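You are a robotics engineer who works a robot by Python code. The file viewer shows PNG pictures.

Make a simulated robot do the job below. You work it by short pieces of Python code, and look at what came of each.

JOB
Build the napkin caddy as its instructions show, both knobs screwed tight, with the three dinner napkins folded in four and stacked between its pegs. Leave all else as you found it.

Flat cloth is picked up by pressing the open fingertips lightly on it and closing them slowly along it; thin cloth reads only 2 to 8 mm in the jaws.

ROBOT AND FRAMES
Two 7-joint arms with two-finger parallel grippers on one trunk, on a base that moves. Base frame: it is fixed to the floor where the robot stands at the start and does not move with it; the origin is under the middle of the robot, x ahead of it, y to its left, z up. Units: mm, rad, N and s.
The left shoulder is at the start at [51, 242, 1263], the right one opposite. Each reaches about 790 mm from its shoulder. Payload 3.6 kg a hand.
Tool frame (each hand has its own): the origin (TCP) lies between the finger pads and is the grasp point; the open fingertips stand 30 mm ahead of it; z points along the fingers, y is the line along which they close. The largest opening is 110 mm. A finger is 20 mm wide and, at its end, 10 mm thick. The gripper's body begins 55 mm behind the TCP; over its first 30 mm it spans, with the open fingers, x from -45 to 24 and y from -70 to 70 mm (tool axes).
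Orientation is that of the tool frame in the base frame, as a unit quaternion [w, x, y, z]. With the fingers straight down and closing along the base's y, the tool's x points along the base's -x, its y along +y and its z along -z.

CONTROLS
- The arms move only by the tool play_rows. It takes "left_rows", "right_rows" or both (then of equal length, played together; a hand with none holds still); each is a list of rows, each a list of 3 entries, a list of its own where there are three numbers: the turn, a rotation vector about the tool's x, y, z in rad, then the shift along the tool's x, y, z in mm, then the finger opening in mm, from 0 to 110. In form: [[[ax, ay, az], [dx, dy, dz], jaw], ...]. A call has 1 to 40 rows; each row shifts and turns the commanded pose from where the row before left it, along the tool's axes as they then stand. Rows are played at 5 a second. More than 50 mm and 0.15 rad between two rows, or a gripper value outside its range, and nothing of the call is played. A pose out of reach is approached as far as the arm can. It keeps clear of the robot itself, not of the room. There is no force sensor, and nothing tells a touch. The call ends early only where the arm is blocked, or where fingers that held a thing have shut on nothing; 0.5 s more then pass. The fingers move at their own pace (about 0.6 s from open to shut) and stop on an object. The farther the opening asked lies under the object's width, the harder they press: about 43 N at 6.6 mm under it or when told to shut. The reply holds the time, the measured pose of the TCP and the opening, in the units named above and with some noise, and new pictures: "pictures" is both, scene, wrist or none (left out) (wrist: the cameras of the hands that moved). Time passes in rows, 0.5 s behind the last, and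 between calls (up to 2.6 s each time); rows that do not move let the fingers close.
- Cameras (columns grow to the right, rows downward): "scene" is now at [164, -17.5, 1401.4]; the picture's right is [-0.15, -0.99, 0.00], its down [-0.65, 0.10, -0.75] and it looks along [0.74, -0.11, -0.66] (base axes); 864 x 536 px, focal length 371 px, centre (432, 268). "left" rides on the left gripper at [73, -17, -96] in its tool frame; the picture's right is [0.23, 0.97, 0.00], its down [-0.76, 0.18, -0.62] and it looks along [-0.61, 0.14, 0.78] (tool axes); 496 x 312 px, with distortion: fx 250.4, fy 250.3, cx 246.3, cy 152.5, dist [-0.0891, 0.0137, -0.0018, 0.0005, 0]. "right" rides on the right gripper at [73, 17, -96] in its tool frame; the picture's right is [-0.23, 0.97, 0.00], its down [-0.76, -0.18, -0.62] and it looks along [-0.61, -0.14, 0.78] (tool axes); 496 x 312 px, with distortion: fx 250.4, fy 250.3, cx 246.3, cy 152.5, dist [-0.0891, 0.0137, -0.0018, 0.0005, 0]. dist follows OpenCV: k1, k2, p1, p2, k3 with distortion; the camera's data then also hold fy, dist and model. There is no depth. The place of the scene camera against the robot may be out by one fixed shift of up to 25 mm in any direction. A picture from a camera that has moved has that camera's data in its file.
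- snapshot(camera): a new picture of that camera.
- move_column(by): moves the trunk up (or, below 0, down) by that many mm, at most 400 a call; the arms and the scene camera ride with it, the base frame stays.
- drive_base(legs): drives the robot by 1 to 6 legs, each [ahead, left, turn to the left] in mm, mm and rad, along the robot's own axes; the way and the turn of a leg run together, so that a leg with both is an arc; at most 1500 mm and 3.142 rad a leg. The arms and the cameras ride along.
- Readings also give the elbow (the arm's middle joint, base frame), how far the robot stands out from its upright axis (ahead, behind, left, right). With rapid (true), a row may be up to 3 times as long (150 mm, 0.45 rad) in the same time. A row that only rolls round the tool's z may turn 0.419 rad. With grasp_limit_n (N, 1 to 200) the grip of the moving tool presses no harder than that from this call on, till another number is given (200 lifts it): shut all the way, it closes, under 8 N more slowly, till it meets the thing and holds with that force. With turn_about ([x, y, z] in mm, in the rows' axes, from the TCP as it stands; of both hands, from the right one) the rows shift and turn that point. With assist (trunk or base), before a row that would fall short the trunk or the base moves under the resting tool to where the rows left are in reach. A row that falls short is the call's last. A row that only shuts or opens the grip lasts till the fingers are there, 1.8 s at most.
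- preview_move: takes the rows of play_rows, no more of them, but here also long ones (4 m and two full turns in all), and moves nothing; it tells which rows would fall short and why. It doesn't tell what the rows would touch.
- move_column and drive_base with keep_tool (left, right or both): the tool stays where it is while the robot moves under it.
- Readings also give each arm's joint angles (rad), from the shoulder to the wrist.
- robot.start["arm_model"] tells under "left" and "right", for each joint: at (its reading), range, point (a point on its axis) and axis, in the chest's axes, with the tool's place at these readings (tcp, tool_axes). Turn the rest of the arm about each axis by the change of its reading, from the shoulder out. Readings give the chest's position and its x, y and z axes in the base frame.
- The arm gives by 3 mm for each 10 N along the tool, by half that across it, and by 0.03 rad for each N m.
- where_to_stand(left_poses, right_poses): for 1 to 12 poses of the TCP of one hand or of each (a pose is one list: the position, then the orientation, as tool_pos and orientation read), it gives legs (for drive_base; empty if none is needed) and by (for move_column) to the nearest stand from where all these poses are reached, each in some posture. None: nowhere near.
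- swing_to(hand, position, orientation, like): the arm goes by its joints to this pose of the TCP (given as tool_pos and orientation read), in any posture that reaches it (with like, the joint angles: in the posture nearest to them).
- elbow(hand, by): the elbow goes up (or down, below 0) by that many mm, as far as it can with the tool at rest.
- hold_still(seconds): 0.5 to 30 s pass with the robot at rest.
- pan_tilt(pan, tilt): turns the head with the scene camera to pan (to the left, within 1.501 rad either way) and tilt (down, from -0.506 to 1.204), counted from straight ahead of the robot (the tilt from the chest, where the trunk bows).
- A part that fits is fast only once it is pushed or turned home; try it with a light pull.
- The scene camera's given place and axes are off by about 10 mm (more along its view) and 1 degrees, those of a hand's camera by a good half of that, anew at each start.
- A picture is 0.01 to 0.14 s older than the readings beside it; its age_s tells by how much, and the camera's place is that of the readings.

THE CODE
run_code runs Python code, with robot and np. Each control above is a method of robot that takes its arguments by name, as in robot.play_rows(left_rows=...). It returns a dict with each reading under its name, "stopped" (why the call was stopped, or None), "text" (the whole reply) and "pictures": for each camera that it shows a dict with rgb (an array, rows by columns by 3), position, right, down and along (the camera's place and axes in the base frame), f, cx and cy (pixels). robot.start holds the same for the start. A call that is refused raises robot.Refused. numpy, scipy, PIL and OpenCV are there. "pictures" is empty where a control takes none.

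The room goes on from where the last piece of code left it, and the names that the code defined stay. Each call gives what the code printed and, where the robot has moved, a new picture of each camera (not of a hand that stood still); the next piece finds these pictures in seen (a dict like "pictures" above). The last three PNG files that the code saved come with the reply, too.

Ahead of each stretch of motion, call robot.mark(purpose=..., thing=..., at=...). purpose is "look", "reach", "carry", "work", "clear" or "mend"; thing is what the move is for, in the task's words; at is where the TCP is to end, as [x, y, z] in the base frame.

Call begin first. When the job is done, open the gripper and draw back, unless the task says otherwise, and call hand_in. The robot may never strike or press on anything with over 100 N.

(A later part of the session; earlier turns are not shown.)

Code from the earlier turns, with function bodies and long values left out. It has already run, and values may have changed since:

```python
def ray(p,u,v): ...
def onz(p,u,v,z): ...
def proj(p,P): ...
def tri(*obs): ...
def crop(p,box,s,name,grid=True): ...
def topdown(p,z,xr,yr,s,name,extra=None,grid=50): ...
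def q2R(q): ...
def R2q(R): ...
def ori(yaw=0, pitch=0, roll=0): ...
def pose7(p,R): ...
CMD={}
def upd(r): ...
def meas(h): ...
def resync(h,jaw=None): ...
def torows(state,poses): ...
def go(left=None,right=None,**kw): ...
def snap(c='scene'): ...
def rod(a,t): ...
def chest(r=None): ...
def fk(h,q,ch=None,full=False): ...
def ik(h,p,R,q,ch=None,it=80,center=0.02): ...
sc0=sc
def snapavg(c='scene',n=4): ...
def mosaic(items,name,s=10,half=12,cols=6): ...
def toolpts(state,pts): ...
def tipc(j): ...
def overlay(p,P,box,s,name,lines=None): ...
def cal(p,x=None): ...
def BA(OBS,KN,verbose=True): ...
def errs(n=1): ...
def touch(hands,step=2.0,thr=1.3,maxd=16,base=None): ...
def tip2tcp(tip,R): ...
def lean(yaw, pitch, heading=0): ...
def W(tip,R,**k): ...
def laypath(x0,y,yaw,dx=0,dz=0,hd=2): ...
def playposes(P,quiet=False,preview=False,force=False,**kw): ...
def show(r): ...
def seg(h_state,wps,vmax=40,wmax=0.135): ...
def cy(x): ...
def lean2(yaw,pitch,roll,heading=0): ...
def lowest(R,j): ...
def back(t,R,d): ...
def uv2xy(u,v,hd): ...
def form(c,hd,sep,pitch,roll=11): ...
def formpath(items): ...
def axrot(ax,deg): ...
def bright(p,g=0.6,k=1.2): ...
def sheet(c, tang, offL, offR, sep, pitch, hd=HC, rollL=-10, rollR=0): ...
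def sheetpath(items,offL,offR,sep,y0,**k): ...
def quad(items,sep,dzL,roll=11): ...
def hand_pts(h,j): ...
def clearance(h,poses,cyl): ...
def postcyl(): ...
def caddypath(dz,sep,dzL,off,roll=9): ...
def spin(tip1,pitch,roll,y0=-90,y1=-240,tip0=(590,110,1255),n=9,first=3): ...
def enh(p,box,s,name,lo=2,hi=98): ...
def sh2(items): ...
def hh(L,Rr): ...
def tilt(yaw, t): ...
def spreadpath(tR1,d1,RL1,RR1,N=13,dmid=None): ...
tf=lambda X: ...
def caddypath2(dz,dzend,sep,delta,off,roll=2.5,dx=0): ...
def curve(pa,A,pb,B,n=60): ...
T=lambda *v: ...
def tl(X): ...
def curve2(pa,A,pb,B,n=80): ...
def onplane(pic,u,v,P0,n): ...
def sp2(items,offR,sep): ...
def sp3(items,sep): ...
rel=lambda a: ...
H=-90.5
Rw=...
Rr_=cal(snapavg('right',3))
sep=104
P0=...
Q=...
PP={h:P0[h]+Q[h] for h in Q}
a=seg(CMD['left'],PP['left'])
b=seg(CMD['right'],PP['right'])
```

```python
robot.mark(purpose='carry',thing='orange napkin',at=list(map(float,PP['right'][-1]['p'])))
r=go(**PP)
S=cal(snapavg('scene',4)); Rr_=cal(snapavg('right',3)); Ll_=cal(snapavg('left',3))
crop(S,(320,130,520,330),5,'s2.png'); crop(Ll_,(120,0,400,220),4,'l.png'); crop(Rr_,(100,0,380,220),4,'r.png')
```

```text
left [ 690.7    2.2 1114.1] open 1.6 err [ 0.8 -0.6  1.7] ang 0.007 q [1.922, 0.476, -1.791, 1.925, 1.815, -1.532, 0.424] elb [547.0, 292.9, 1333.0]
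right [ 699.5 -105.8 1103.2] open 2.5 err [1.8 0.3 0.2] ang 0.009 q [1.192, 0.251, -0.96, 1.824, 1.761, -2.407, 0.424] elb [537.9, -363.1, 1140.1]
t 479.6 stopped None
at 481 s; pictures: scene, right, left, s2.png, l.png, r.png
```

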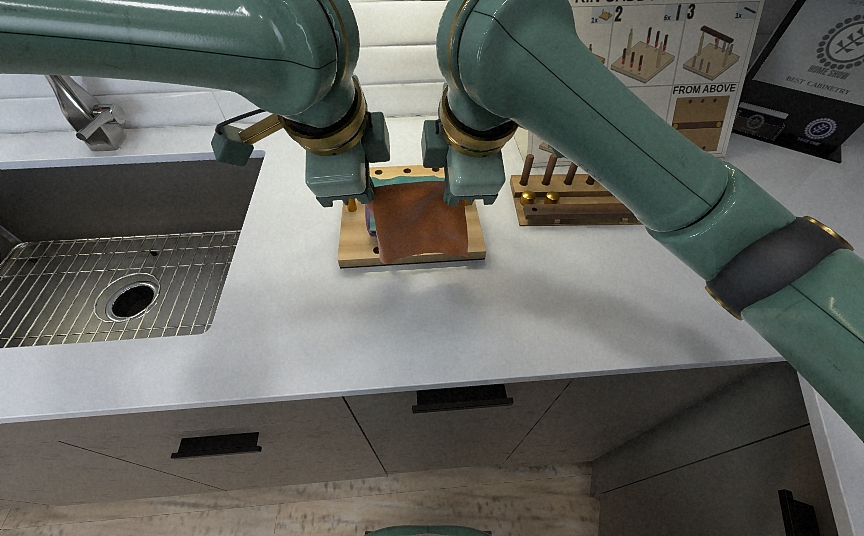

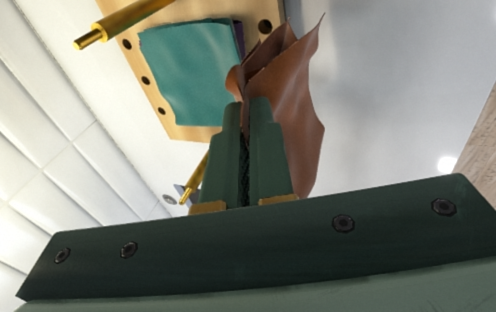

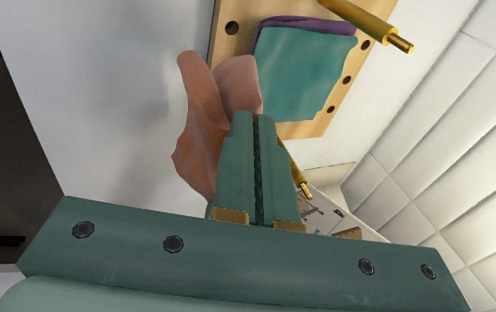

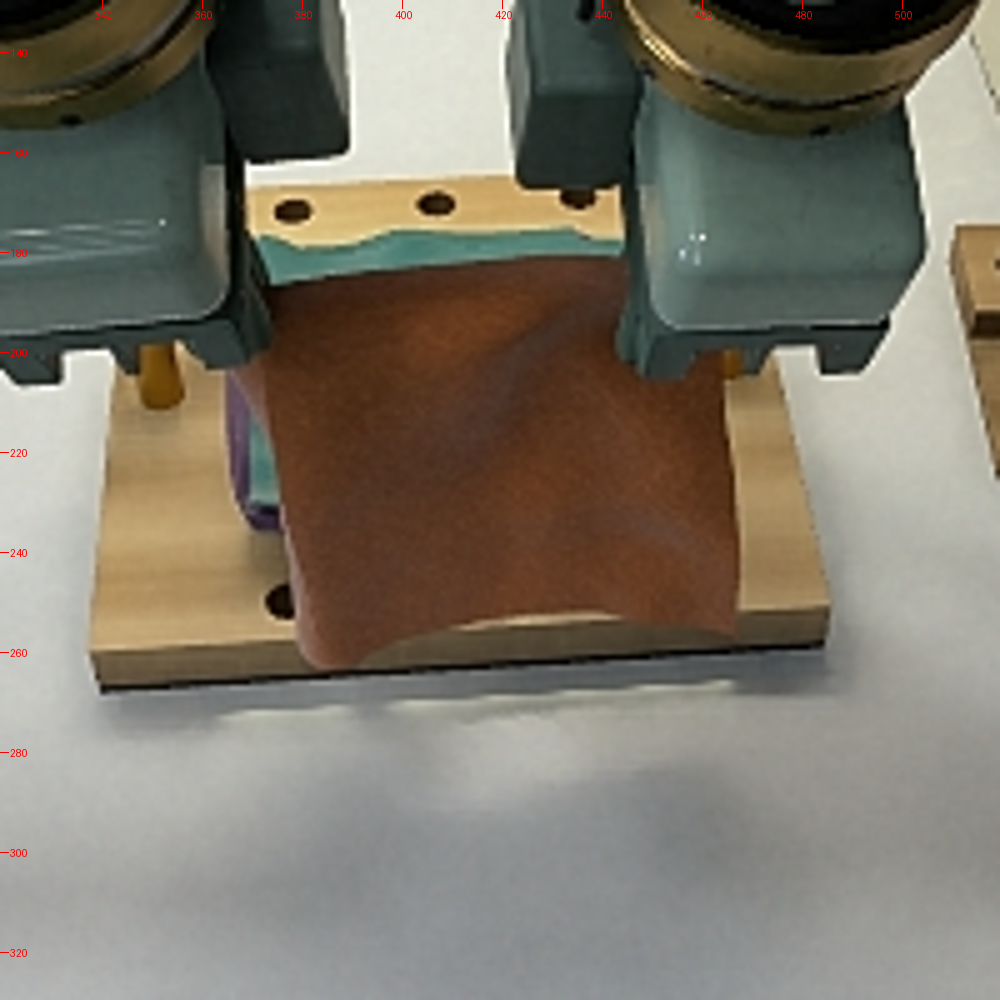

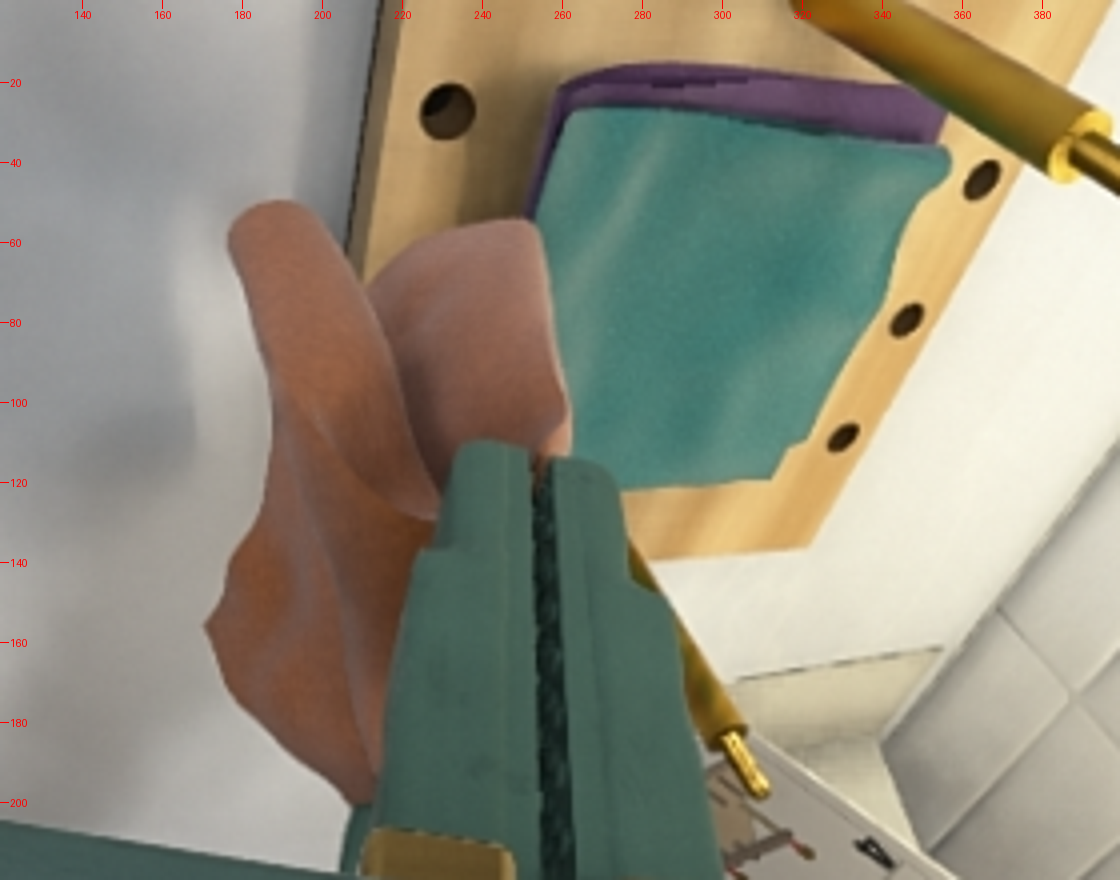

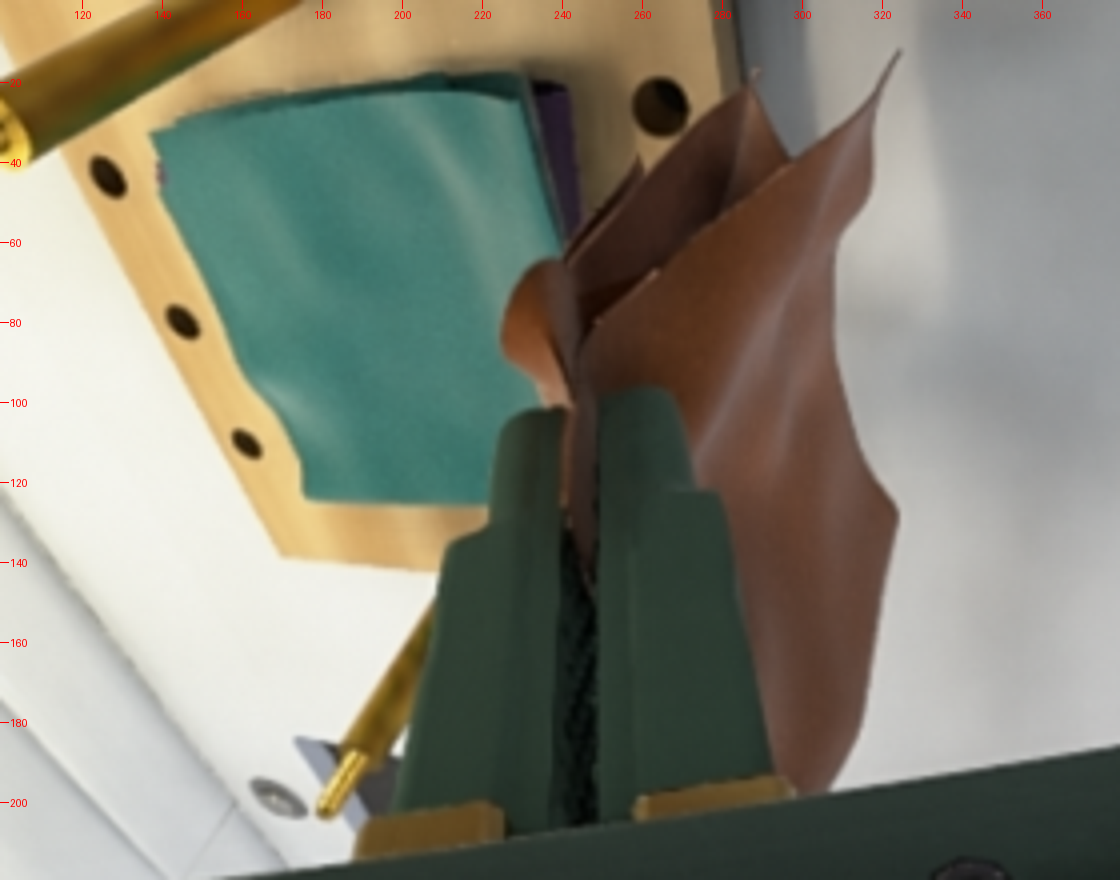

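```python
print('near R',tri((Rr_,324.5,12),(S,466,256.5)),tri((Rr_,324.5,12),(Ll_,171,156)))
print('near L',tri((Ll_,180,53),(S,382.5,263)),tri((Ll_,180,53),(Rr_,314,182)))
print('far inner R',[onplane(Rr_,288.5,17,[0,y,0],np.array([0,1,0])) for y in(-125,-135)])
print('far outer R',[onplane(Rr_,259,39,[0,y,0],np.array([0,1,0])) for y in(-105,-115,-125)])
print('far L',[onplane(Ll_,252,55,[0,y,0],np.array([0,1,0])) for y in(15,5,-5)])
print('top edge',[onplane(S,*uv,[700,-50,1090],np.array([1,0,0])) for uv in[(374,187),(405,183),(443,180.5)]])
for h in('left','right'):
    p,R,j=meas(h); print(h,p+R.apply([0,0,30]))
print('stack',[onz(Ll_,*uv,950) for uv in[(262,27),(356,37),(312,119)]],[onz(Rr_,*uv,950) for uv in[(137,32),(230,18),(175,124)]])
```

```text
near R (array([ 681.5, -126.4,  984.3]), [1.6, 1.6]) (array([ 681.4, -125.5,  985.8]), [0.8, 0.8])
near L (array([681. , -10.9, 971.9]), [0.1, 0.1]) (array([ 674.7,   13. , 1026.7]), [5.5, 5.5])
far inner R [array([ 706.3, -125. ,  992.3]), array([ 698.1, -135. , 1023.6])]
far outer R [array([ 735.4, -105. ,  981.1]), array([ 725.5, -115. , 1006. ]), array([ 715.7, -125. , 1030.8])]
far L [array([ 724. ,   15. , 1019.9]), array([737.1,   5. , 995.6]), array([750.2,  -5. , 971.3])]
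top edge [array([ 700. ,  -12.6, 1092.7]), array([ 700. ,  -49.5, 1098. ]), array([ 700. ,  -93.8, 1100.8])]
left [ 702.13    0.15 1086.44]
right [ 710.4  -102.48 1075.45]
stack [array([763.12,  16.46, 950.  ]), array([891.18,  27.54, 950.  ]), array([892.43, -99.45, 950.  ])] [array([ 896.83, -106.81,  950.  ]), array([ 773.97, -113.54,  950.  ]), array([902.91,  33.35, 950.  ])]
at 481 s; pictures: none, as the robot has not moved
```

```python
print('teal near-left',tri((Ll_,262,27.5),(S,370,229.5)),'far-left',tri((Ll_,356,37),(S,371,177)),'far-right',tri((Rr_,137,32),(S,444.5,177)),'near-right',tri((Rr_,230,18),(S,452,227)))
print('far-left by right cam',tri((Ll_,356,37),(Rr_,175,124)), 'far right',tri((Ll_,312,119),(Rr_,137,32)))
PP=caddypath2(18,20,103,10,6,roll=3.5)
print(hh(PP['left'],PP['right']))
for h in PP: print(h,clearance(h,seg(CMD[h],PP[h]),postcyl()))
for a,b in zip(PP['left'],PP['right']):
    print((a['p']+a['R'].apply([0,0,30])).round(),(b['p']+b['R'].apply([0,0,30])).round())
go(**PP,preview=True)
```

```text
teal near-left (array([762.5,  16.2, 953.3]), [1.1, 1.1]) far-left (array([898. ,  25.9, 946.5]), [2.1, 2.1]) far-right (array([ 895. , -107.5,  950.4]), [1.0, 1.0]) near-right (array([ 774.2, -113.9,  946.9]), [1.6, 1.6])
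far-left by right cam (array([893.7,  27.6, 953.1]), [4.0, 4.0]) far right (array([ 901.4, -105.1,  943.7]), [1.4, 1.4])
[25, 23, 22, 22, 22, 21, 21, 21, 21, 21, 22, 22, 21, 21, 21, 21, 22, 22, 22, 22, 22, 22, 21, 21, 22, 21]
left (np.float64(23.4), 19, [836.0, 55.0])
right (np.float64(26.5), 9, [848.0, -144.0])
[ 797.   12. 1119.] [ 803.  -91. 1097.]
[ 877.   14. 1114.] [ 883.  -88. 1092.]
[ 925.   17. 1095.] [ 931.  -86. 1073.]
[ 929.   17. 1075.] [ 935.  -85. 1053.]
[ 909.   16. 1069.] [ 917.  -86. 1047.]
[ 883.   15. 1061.] [ 895.  -88. 1041.]
[ 854.   13. 1041.] [ 870.  -89. 1023.]
[ 826.   14. 1016.] [ 846.  -88. 1001.]
[800.  12. 990.] [824. -90. 980.]
[781.  11. 972.] [807. -91. 967.]
[775.  11. 967.] [801. -91. 965.]
every row is in reach
at 481 s; pictures: scene
```

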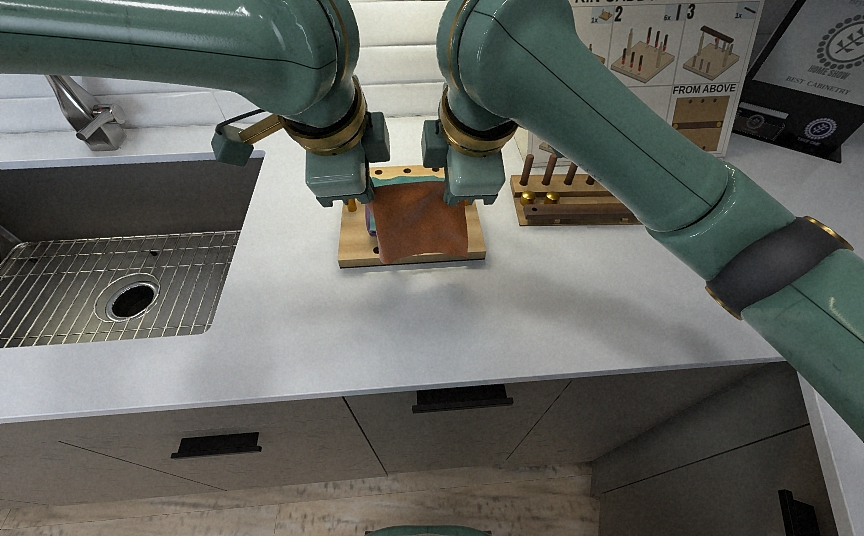

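```python
P1={h:PP[h][:3] for h in PP}
robot.mark(purpose='carry',thing='orange napkin',at=list(map(float,PP['right'][-1]['p'])))
r=go(**P1)
S=cal(snapavg('scene',3)); Rr_=cal(snapavg('right',3)); Ll_=cal(snapavg('left',3))
crop(S,(320,90,520,290),5,'s2.png'); crop(Ll_,(60,0,400,220),3.3,'l.png'); crop(Rr_,(100,0,440,220),3.3,'r.png')
```

```text
left [ 904.2   15.5 1116.7] open 1.6 err [ 0.4 -2.2  0.8] ang 0.006 q [1.721, 0.274, -1.726, 1.192, 1.307, -1.201, -0.047] elb [572.0, 231.1, 1278.1]
right [ 911.   -86.9 1094. ] open 2.5 err [ 1.1  1.9 -0.5] ang 0.010 q [1.312, 0.0, -0.962, 0.969, 0.864, -1.391, -0.476] elb [556.1, -284.9, 1173.0]
t 483.1 stopped None
at 485 s; pictures: scene, right, left, s2.png, l.png, r.png
```

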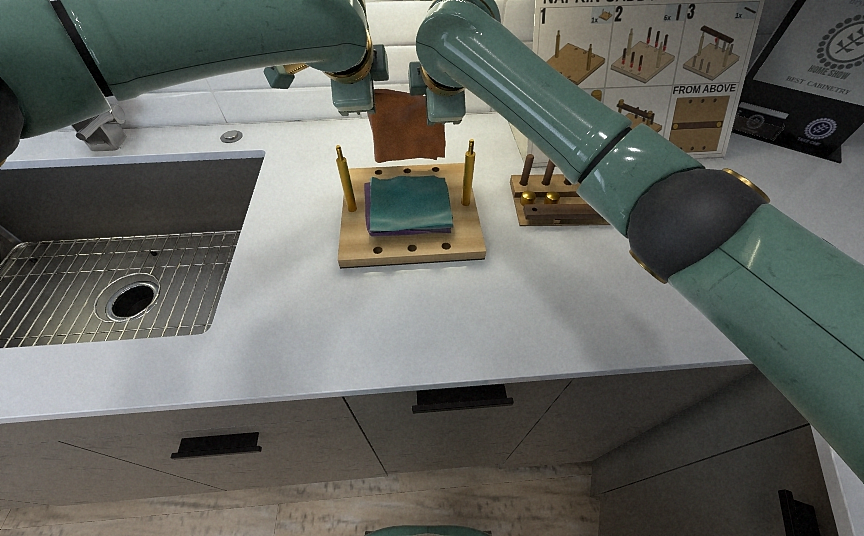

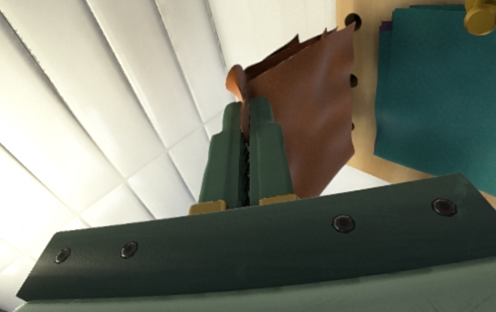

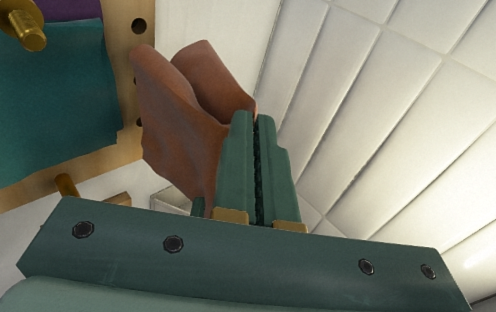

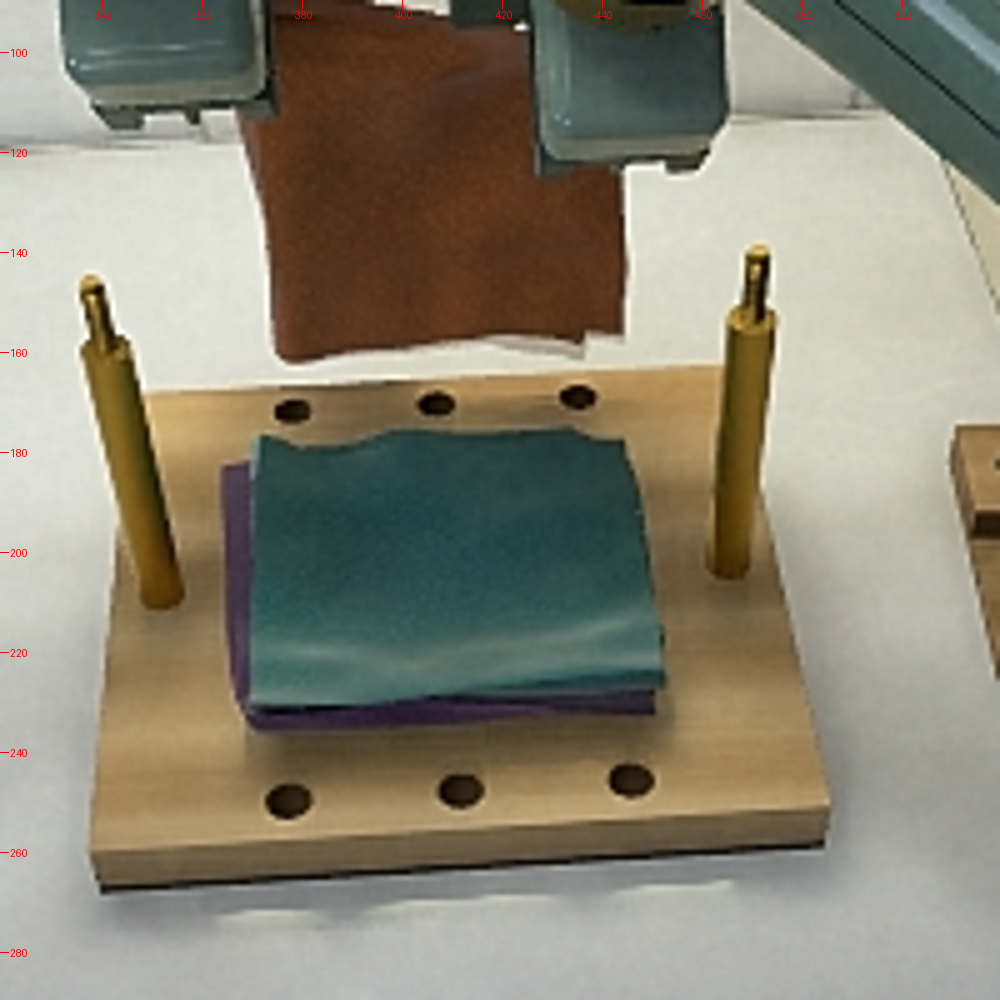

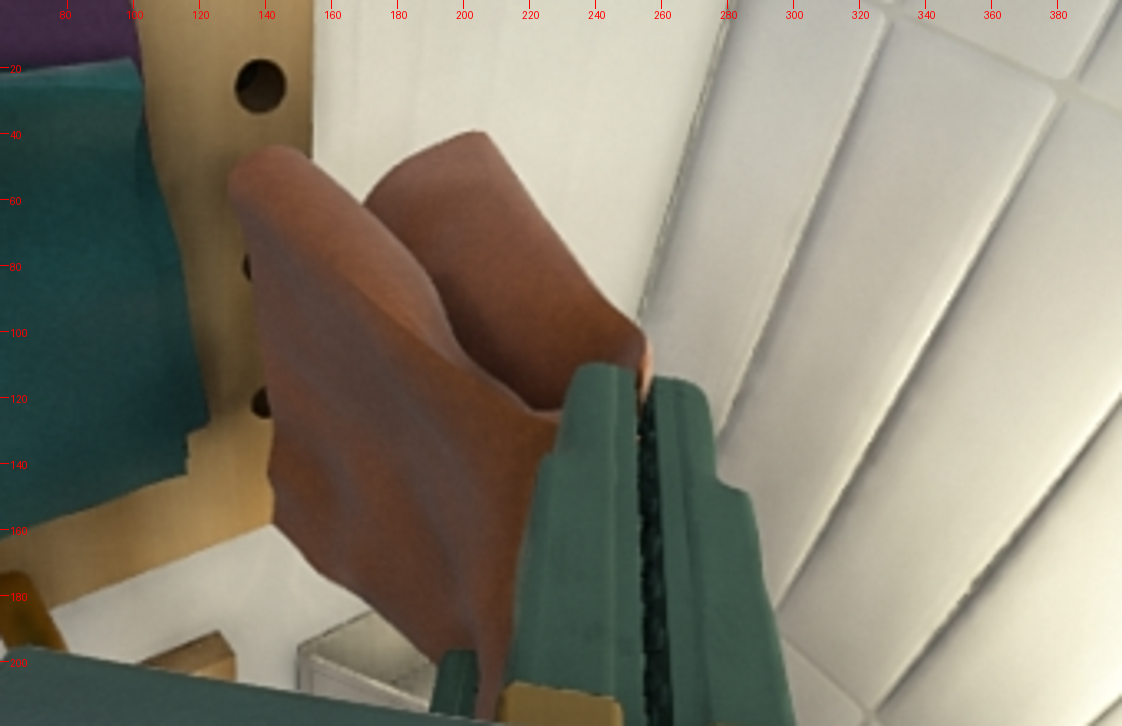

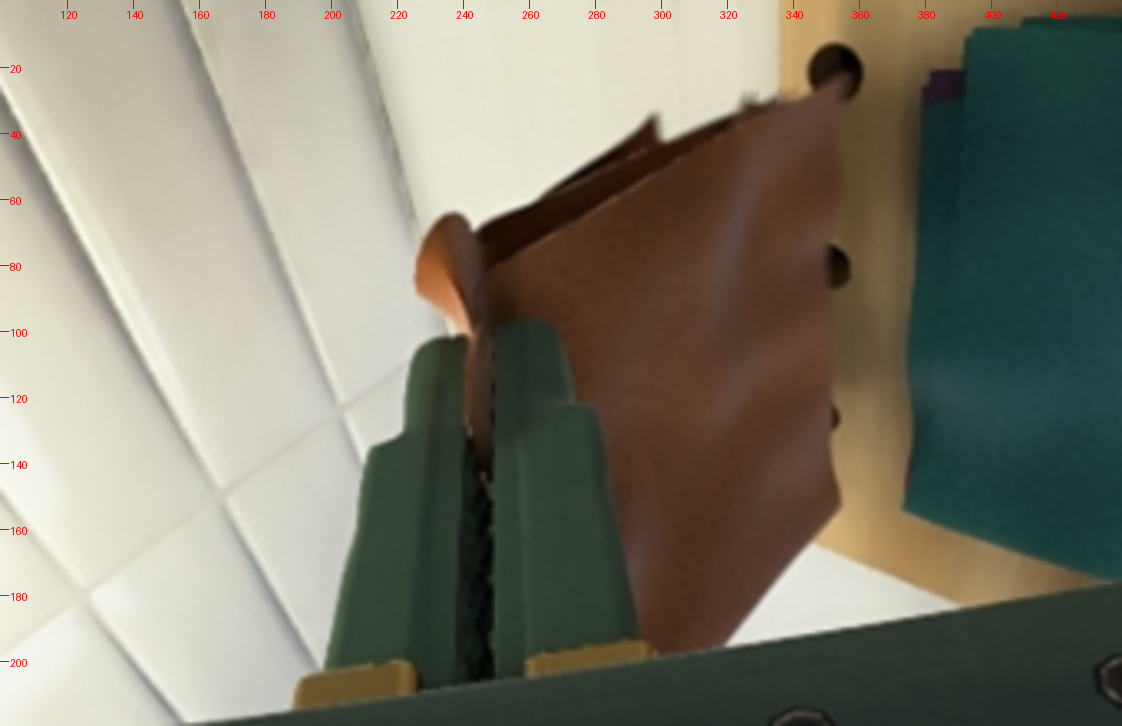

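```python
print('near L',tri((Ll_,130,55),(S,377,162)),tri((Ll_,130,55),(Rr_,354,152)))
print('near R',tri((Rr_,354,24),(S,444,157)),tri((Rr_,354,24),(Ll_,142,158)))
print('S 436,161 with',tri((Rr_,298,35),(S,436,161)),tri((Rr_,326,28),(S,436,161)))
print('far L',[onplane(Ll_,205,39,[0,y,0],np.array([0,1,0])) for y in(25,15,5)])
```

```text
near L (array([906.1,  10. , 977.6]), [2.3, 2.3]) (array([904.9,  10.2, 982.4]), [0.7, 0.7])
near R (array([ 916.3, -104.2,  979.3]), [3.5, 3.5]) (array([ 916.8, -102.2,  983.1]), [0.0, 0.0])
S 436,161 with (array([976.1, -84.5, 941. ]), [17.0, 17.0]) (array([952.7, -89. , 947.5]), [7.0, 7.0])
far L [array([966.5,  25. , 992.6]), array([987.6,  15. , 967.5]), array([1008.7,    5. ,  942.4])]
at 485 s; pictures: none, as the robot has not moved
```

```python
PP=caddypath2(14,19,103,10,7,roll=3.5,dx=2)
P2={h:PP[h][3:] for h in PP}
for h in PP: print(h,clearance(h,seg(CMD[h],P2[h]),postcyl()))
robot.mark(purpose='carry',thing='orange napkin',at=list(map(float,PP['right'][-1]['p'])))
r=go(**P2)
S=cal(snapavg('scene',3)); Rr_=cal(snapavg('right',3)); Ll_=cal(snapavg('left',3))
crop(S,(320,130,520,290),5,'s2.png'); crop(Ll_,(140,0,480,220),3.3,'l.png'); crop(Rr_,(20,0,360,220),3.3,'r.png')
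```

```text
left (np.float64(22.2), 11, [836.0, 55.0])
right (np.float64(24.5), 1, [848.0, -144.0])
left [760.9  11.6 990.8] open 1.6 err [ 1.1 -1.2  0.6] ang 0.006 q [1.6, 0.424, -1.868, 1.724, 1.203, -1.367, 0.429] elb [560.0, 277.9, 1236.0]
right [787.2 -91.8 988.8] open 2.5 err [ 1.3  0.8 -0. ] ang 0.008 q [0.977, 0.164, -0.991, 1.499, 0.918, -1.731, -0.162] elb [509.0, -335.0, 1078.0]
t 488.9 stopped None
at 489 s; pictures: scene, right, left, s2.png, l.png, r.png
```

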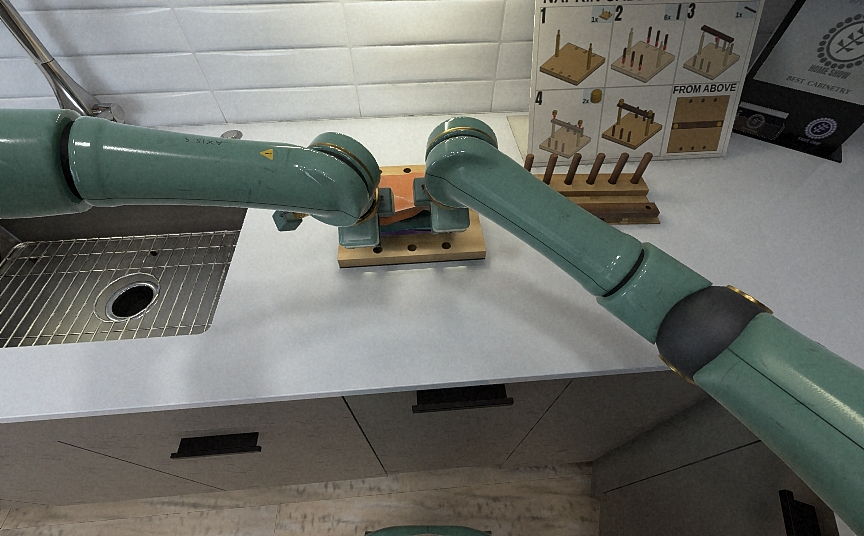

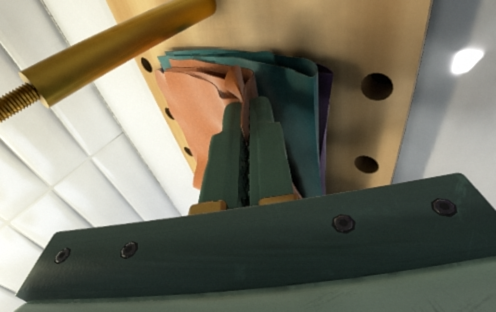

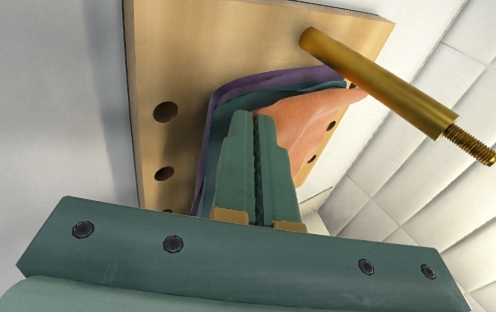

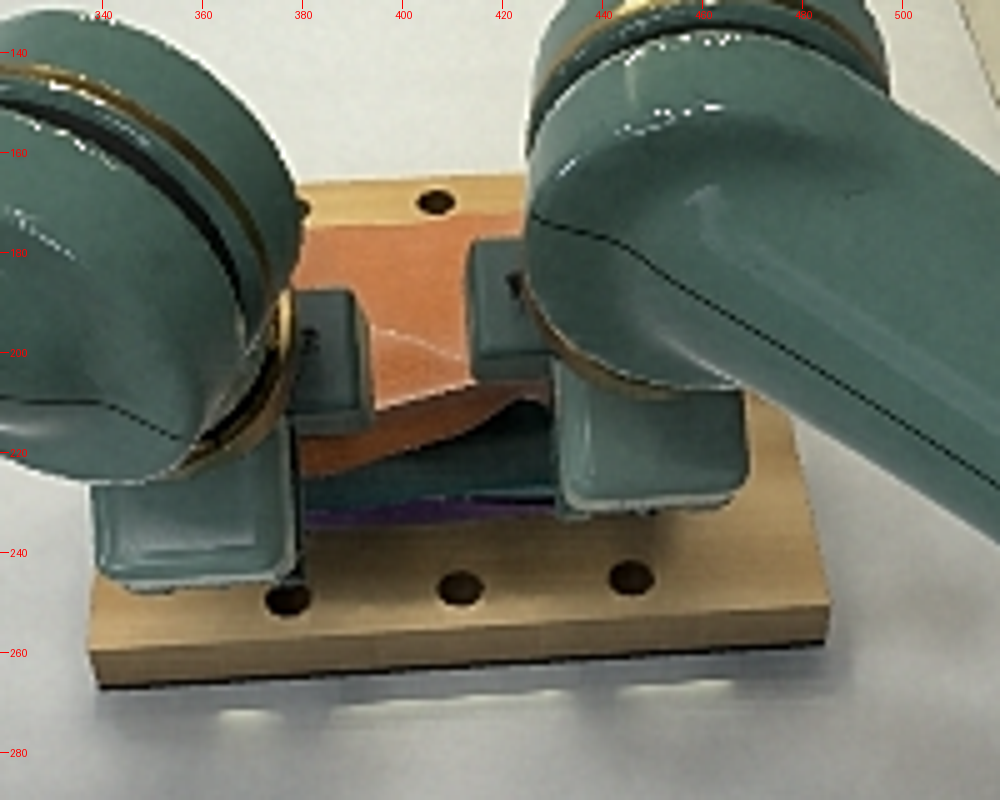

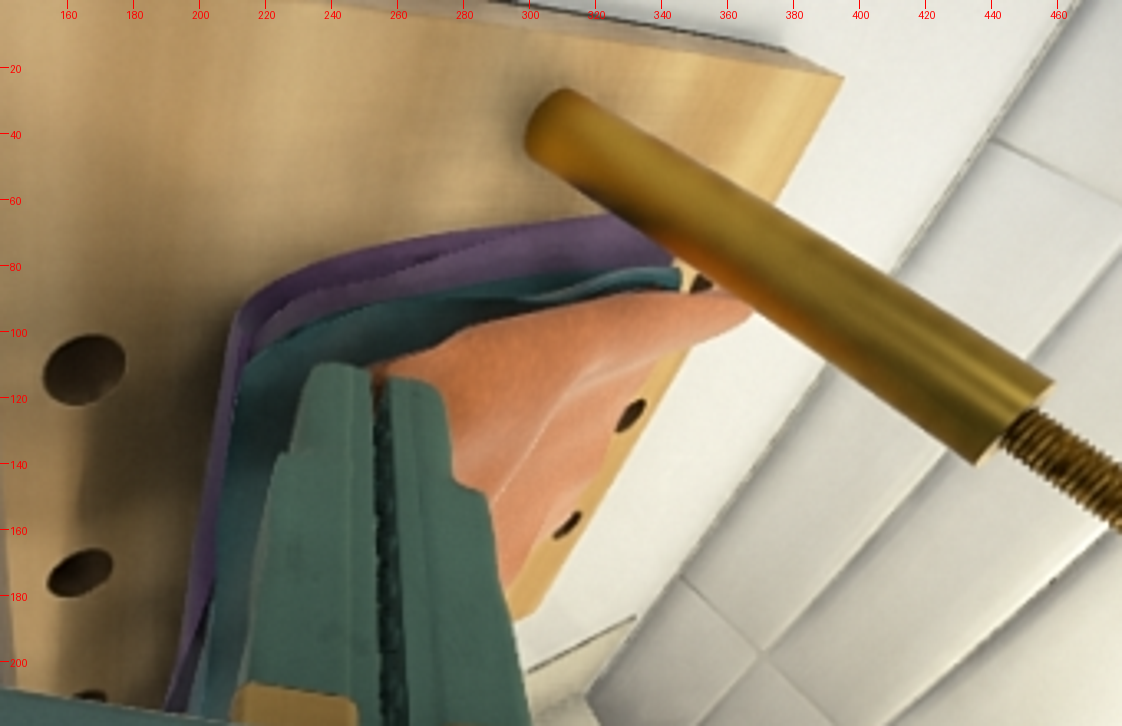

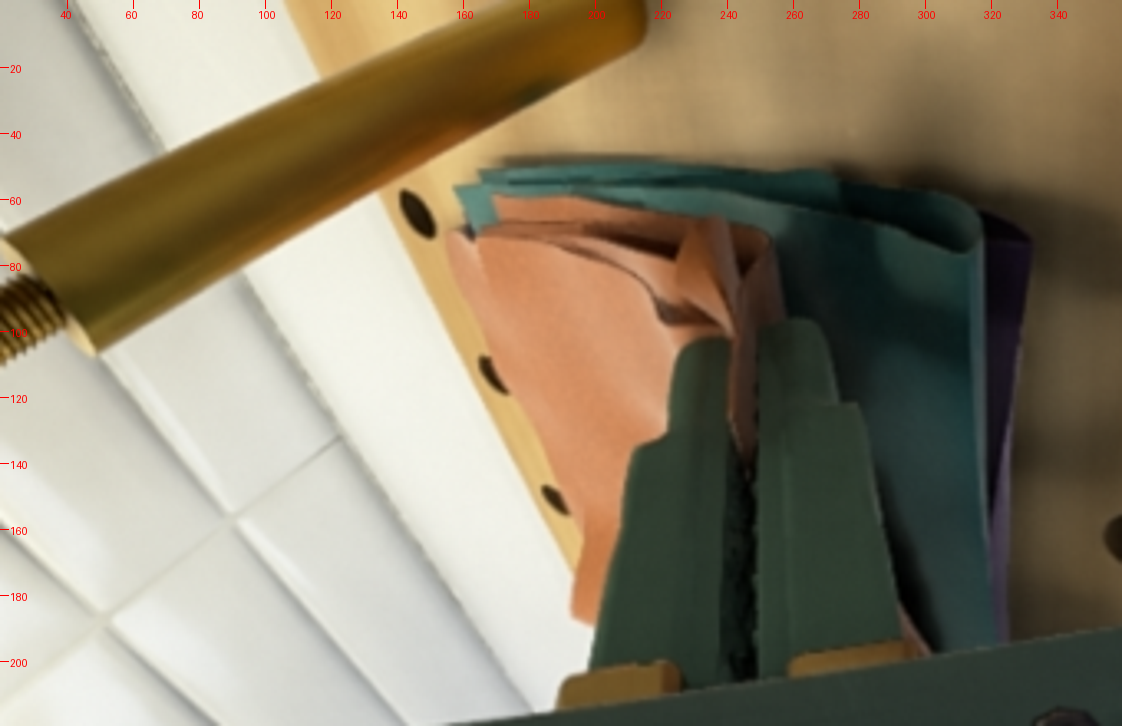

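```python
rel=lambda s:[dict(d=[-2,0,3],j=15,n=2),dict(d=[-29,3*s,22],j=22,n=2),dict(d=[-23,15*s,35],n=2)]
robot.mark(purpose='clear',thing='orange napkin',at=list(map(float,CMD['right'][0]+[-54,-18,60])))
r=go(left=rel(1),right=rel(-1))
S=cal(snapavg('scene',3)); Rr_=cal(snapavg('right',3)); Ll_=cal(snapavg('left',3))
crop(S,(320,130,520,290),5,'s2.png'); crop(Ll_,(140,0,480,220),3.3,'l.png'); crop(Rr_,(20,0,360,220),3.3,'r.png')
```

```text
left [ 706.5   31.1 1050.4] open 21.6 err [0.7 0.3 0.2] ang 0.006 q [1.752, 0.543, -1.866, 2.033, 1.346, -1.538, 0.586] elb [547.2, 311.8, 1280.1]
right [ 733.1 -110.1 1049.2] open 21.6 err [1.2 0.5 0.4] ang 0.005 q [0.953, 0.23, -0.909, 1.833, 1.141, -2.121, 0.07] elb [502.9, -357.1, 1075.1]
t 490.5 stopped None
at 490 s; pictures: scene, right, left, s2.png, l.png, r.png
```

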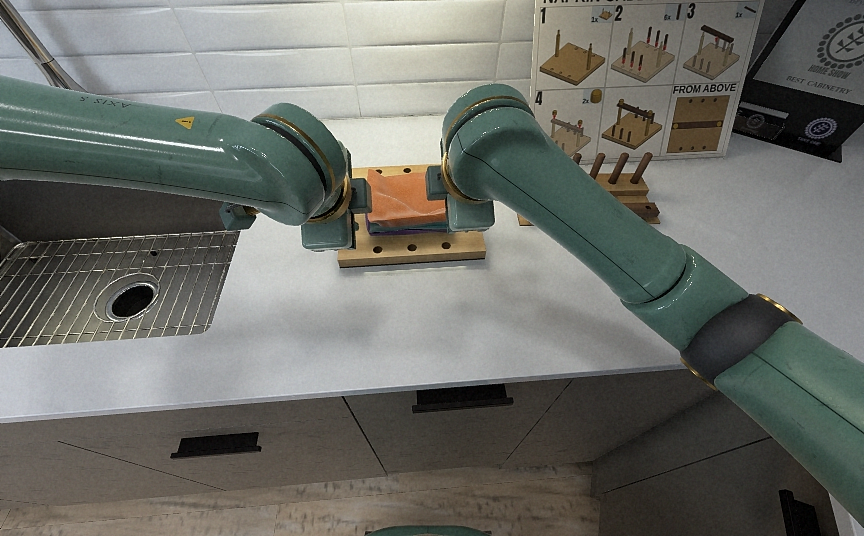

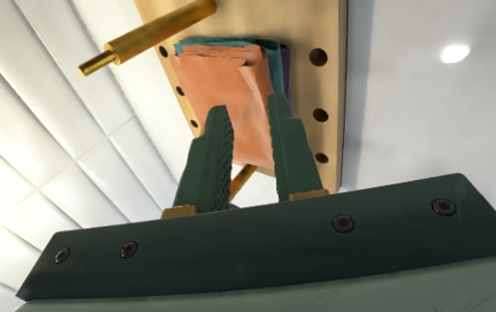

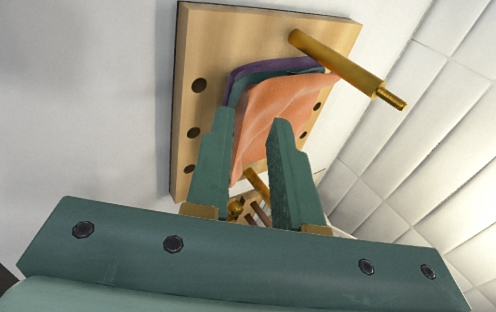

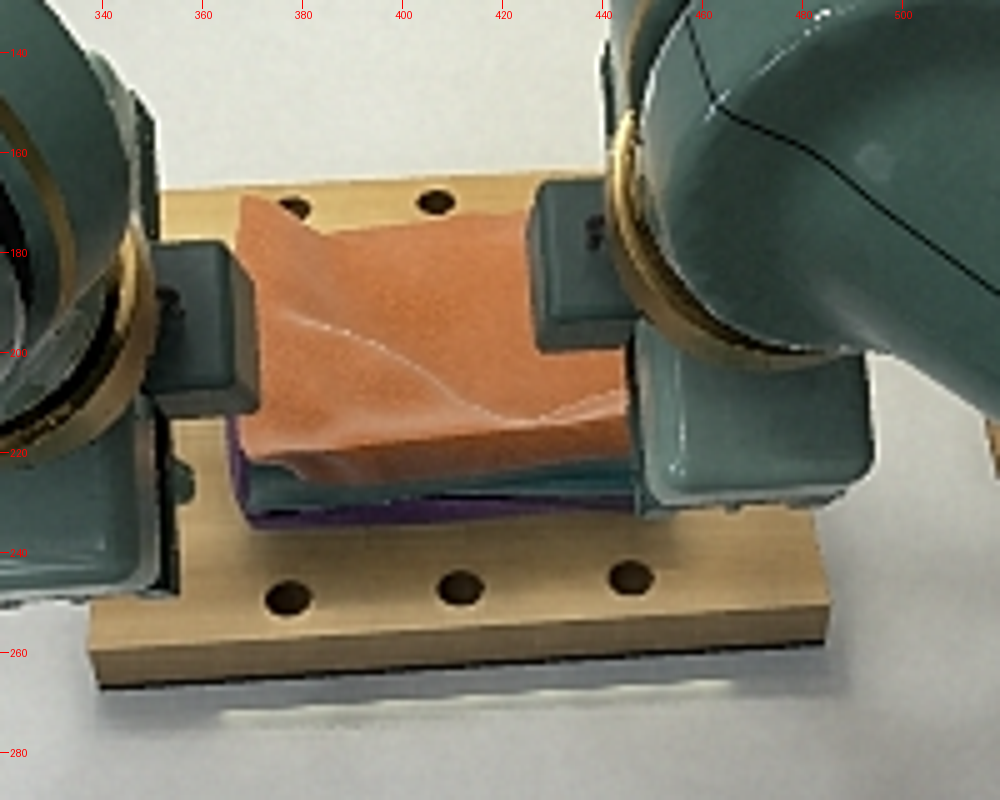

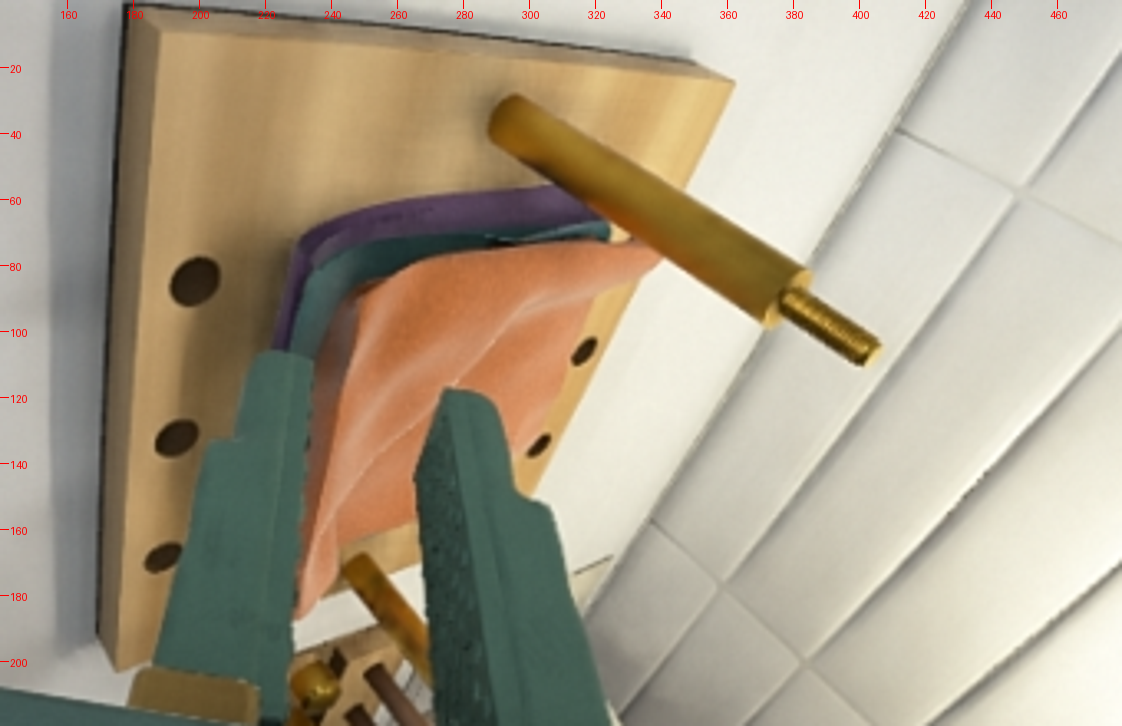

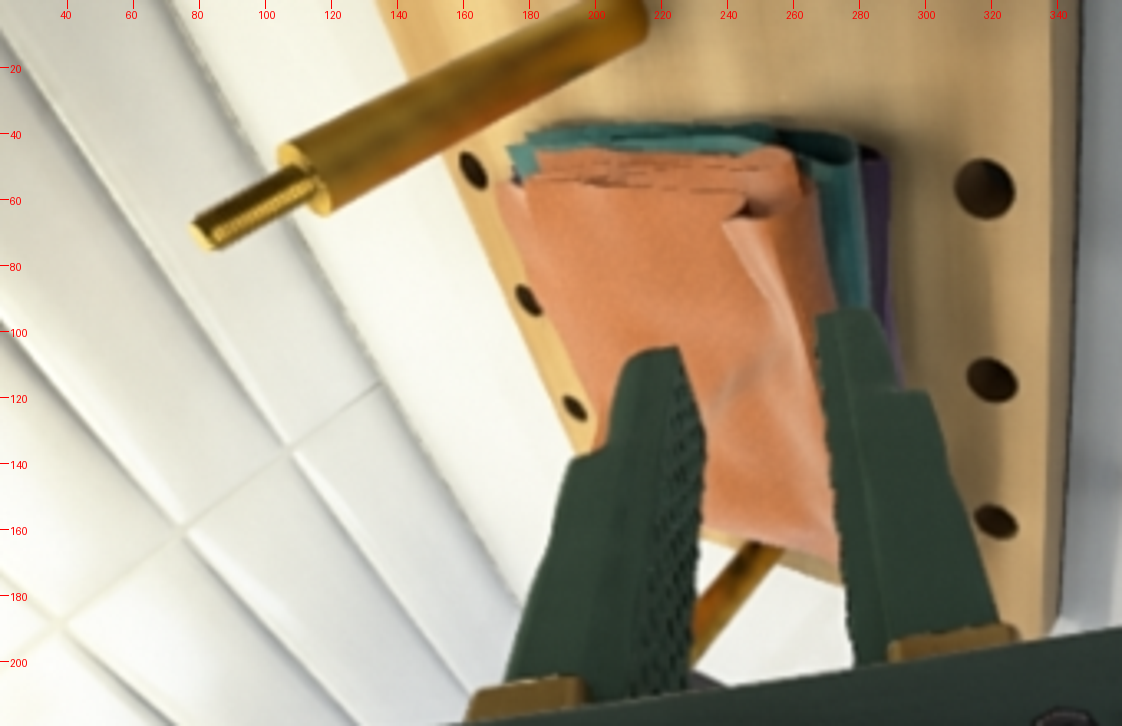

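```python
print(S['position'],S['along'],S['down'])
for uv in[(430,527),(430,535),(365,533),(490,533),(430,478),(430,470),(200,495),(600,460)]:
    print(uv,[onz(S,*uv,z).round() for z in(0,100,300,600)])
print('handle',[onz(S,462,409,z).round() for z in(850,800,750)])
Rv=lambda yaw:ori(yaw)
for nm,poses in [('knobs vertical',[pose7([860,-257,975],Rv(0)),pose7([860,-299,975],Rv(0)),pose7([848,-144,1085],Rv(0)),pose7([835.5,55,1085],Rv(0))]),
                 ('R post',[pose7([848,-144,1085],Rv(0))]),('knob',[pose7([860,-257,975],Rv(0))]),
                 ('pegs30',[pose7([895,-255,990],lean2(0,30,0)),pose7([895,-460,990],lean2(0,30,0)),pose7([935,18,990],lean2(0,30,0)),pose7([738,6,990],lean2(0,30,0))]),
                 ('pegs0',[pose7([895,-255,1000],lean2(0,0,0)),pose7([935,18,1000],lean2(0,0,0))])]:
    w=robot.where_to_stand(right_poses=poses); print(nm,w['text'])
```

```text
[ 357.16  -73.81 1380.49] [ 0.61 -0.01 -0.79] [-0.79  0.02 -0.61]
(430, 527) [array([418., -69.,   0.]), array([414., -69., 100.]), array([405., -70., 300.]), array([392., -71., 600.])]
(430, 535) [array([398., -68.,   0.]), array([395., -69., 100.]), array([389., -69., 300.]), array([380., -71., 600.])]
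(365, 533) [array([408., 129.,   0.]), array([404., 114., 100.]), array([397.,  85., 300.]), array([386.,  41., 600.])]
(490, 533) [array([ 399., -250.,    0.]), array([ 396., -237.,  100.]), array([ 390., -212.,  300.]), array([ 381., -174.,  600.])]
(430, 478) [array([550., -71.,   0.]), array([536., -71., 100.]), array([508., -72., 300.]), array([466., -72., 600.])]
(430, 470) [array([573., -71.,   0.]), array([557., -72., 100.]), array([526., -72., 300.]), array([479., -72., 600.])]
(200, 495) [array([518., 664.,   0.]), array([506., 611., 100.]), array([483., 504., 300.]), array([448., 343., 600.])]
(600, 460) [array([ 591., -643.,    0.]), array([ 574., -601.,  100.]), array([ 540., -519.,  300.]), array([ 489., -395.,  600.])]
handle [array([ 515., -119.,  850.]), array([ 530., -123.,  800.]), array([ 545., -127.,  750.])]
knobs vertical legs: [[75.0, 0.0, 0.0], [0.0, 0.0, 0.524]]
by: -100.0
R post legs: [[75.0, 0.0, 0.0], [0.0, 0.0, 0.262]]
by: 0.0
knob legs: [[75.0, 0.0, 0.0], [0.0, 0.0, 0.262]]
by: 0.0
pegs30 legs: [[75.0, 0.0, 0.0], [0.0, 0.0, 0.524]]
by: 0.0
pegs0 legs: [[75.0, -75.0, 0.0], [0.0, 0.0, 1.047]]
by: 0.0
at 490 s; pictures: scene
```

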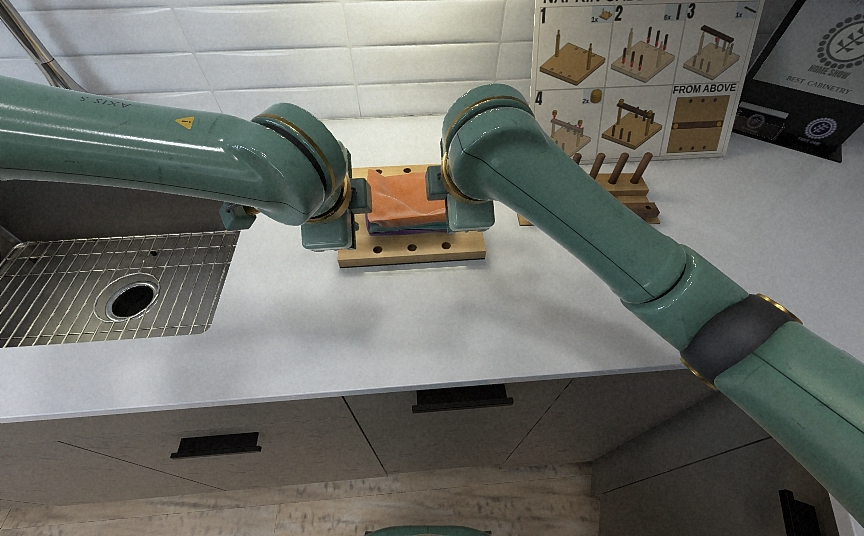

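```python
for x in(900,950,1000,1050,1100,1200):
    w=robot.where_to_stand(right_poses=[pose7([x,-200,1085],ori(0))]); print(x,w['text'].replace('\n',' '))
for x in(850,900,950):
    w=robot.where_to_stand(right_poses=[pose7([x,-200,1085],ori(0))],left_poses=[pose7([x,100,1085],ori(0))]); print('both',x,w['text'].replace('\n',' '))
crop(enh(sc0) if callable(enh) and False else sc0,(0,0,864,536),1.3,'a.png')
print([ (k,globals()[k]['position'].round(),globals()[k]['along'].round(2)) for k in ['sc0','sc1','sc2','l2','r2','l3','r3']])
```

```text
900 legs: [[75.0, 0.0, 0.0], [0.0, 0.0, 0.524]] by: 0.0
950 legs: [[75.0, 0.0, 0.0], [0.0, 0.0, 0.524]] by: -100.0
1000 legs: [[75.0, -75.0, 0.0], [0.0, 0.0, 1.047]] by: 0.0
1050 legs: [[75.0, -75.0, 0.0], [0.0, 0.0, 1.047]] by: 0.0
1100 legs: None by: None
1200 legs: None by: None
both 850 legs: [[75.0, 0.0, 0.0]] by: -100.0
both 900 legs: [[75.0, 0.0, 0.0]] by: -100.0
both 950 legs: None by: None
[('sc0', array([ 164.,  -18., 1401.]), array([ 0.74, -0.11, -0.66])), ('sc1', array([ 374.,  -82., 1401.]), array([ 0.74, -0.13, -0.66])), ('sc2', array([ 358.,  -64., 1378.]), array([ 0.6 , -0.01, -0.8 ])), ('l2', array([ 641.,  124., 1153.]), array([ 0.61,  0.13, -0.78])), ('r2', array([ 579., -447., 1103.]), array([ 0.6 , -0.14, -0.79])), ('l3', array([ 613.,   46., 1168.]), array([ 0.42, -0.59, -0.69])), ('r3', array([ 624., -282., 1164.]), array([ 0.37,  0.62, -0.69]))]
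at 490 s; pictures: scene, a.png
```

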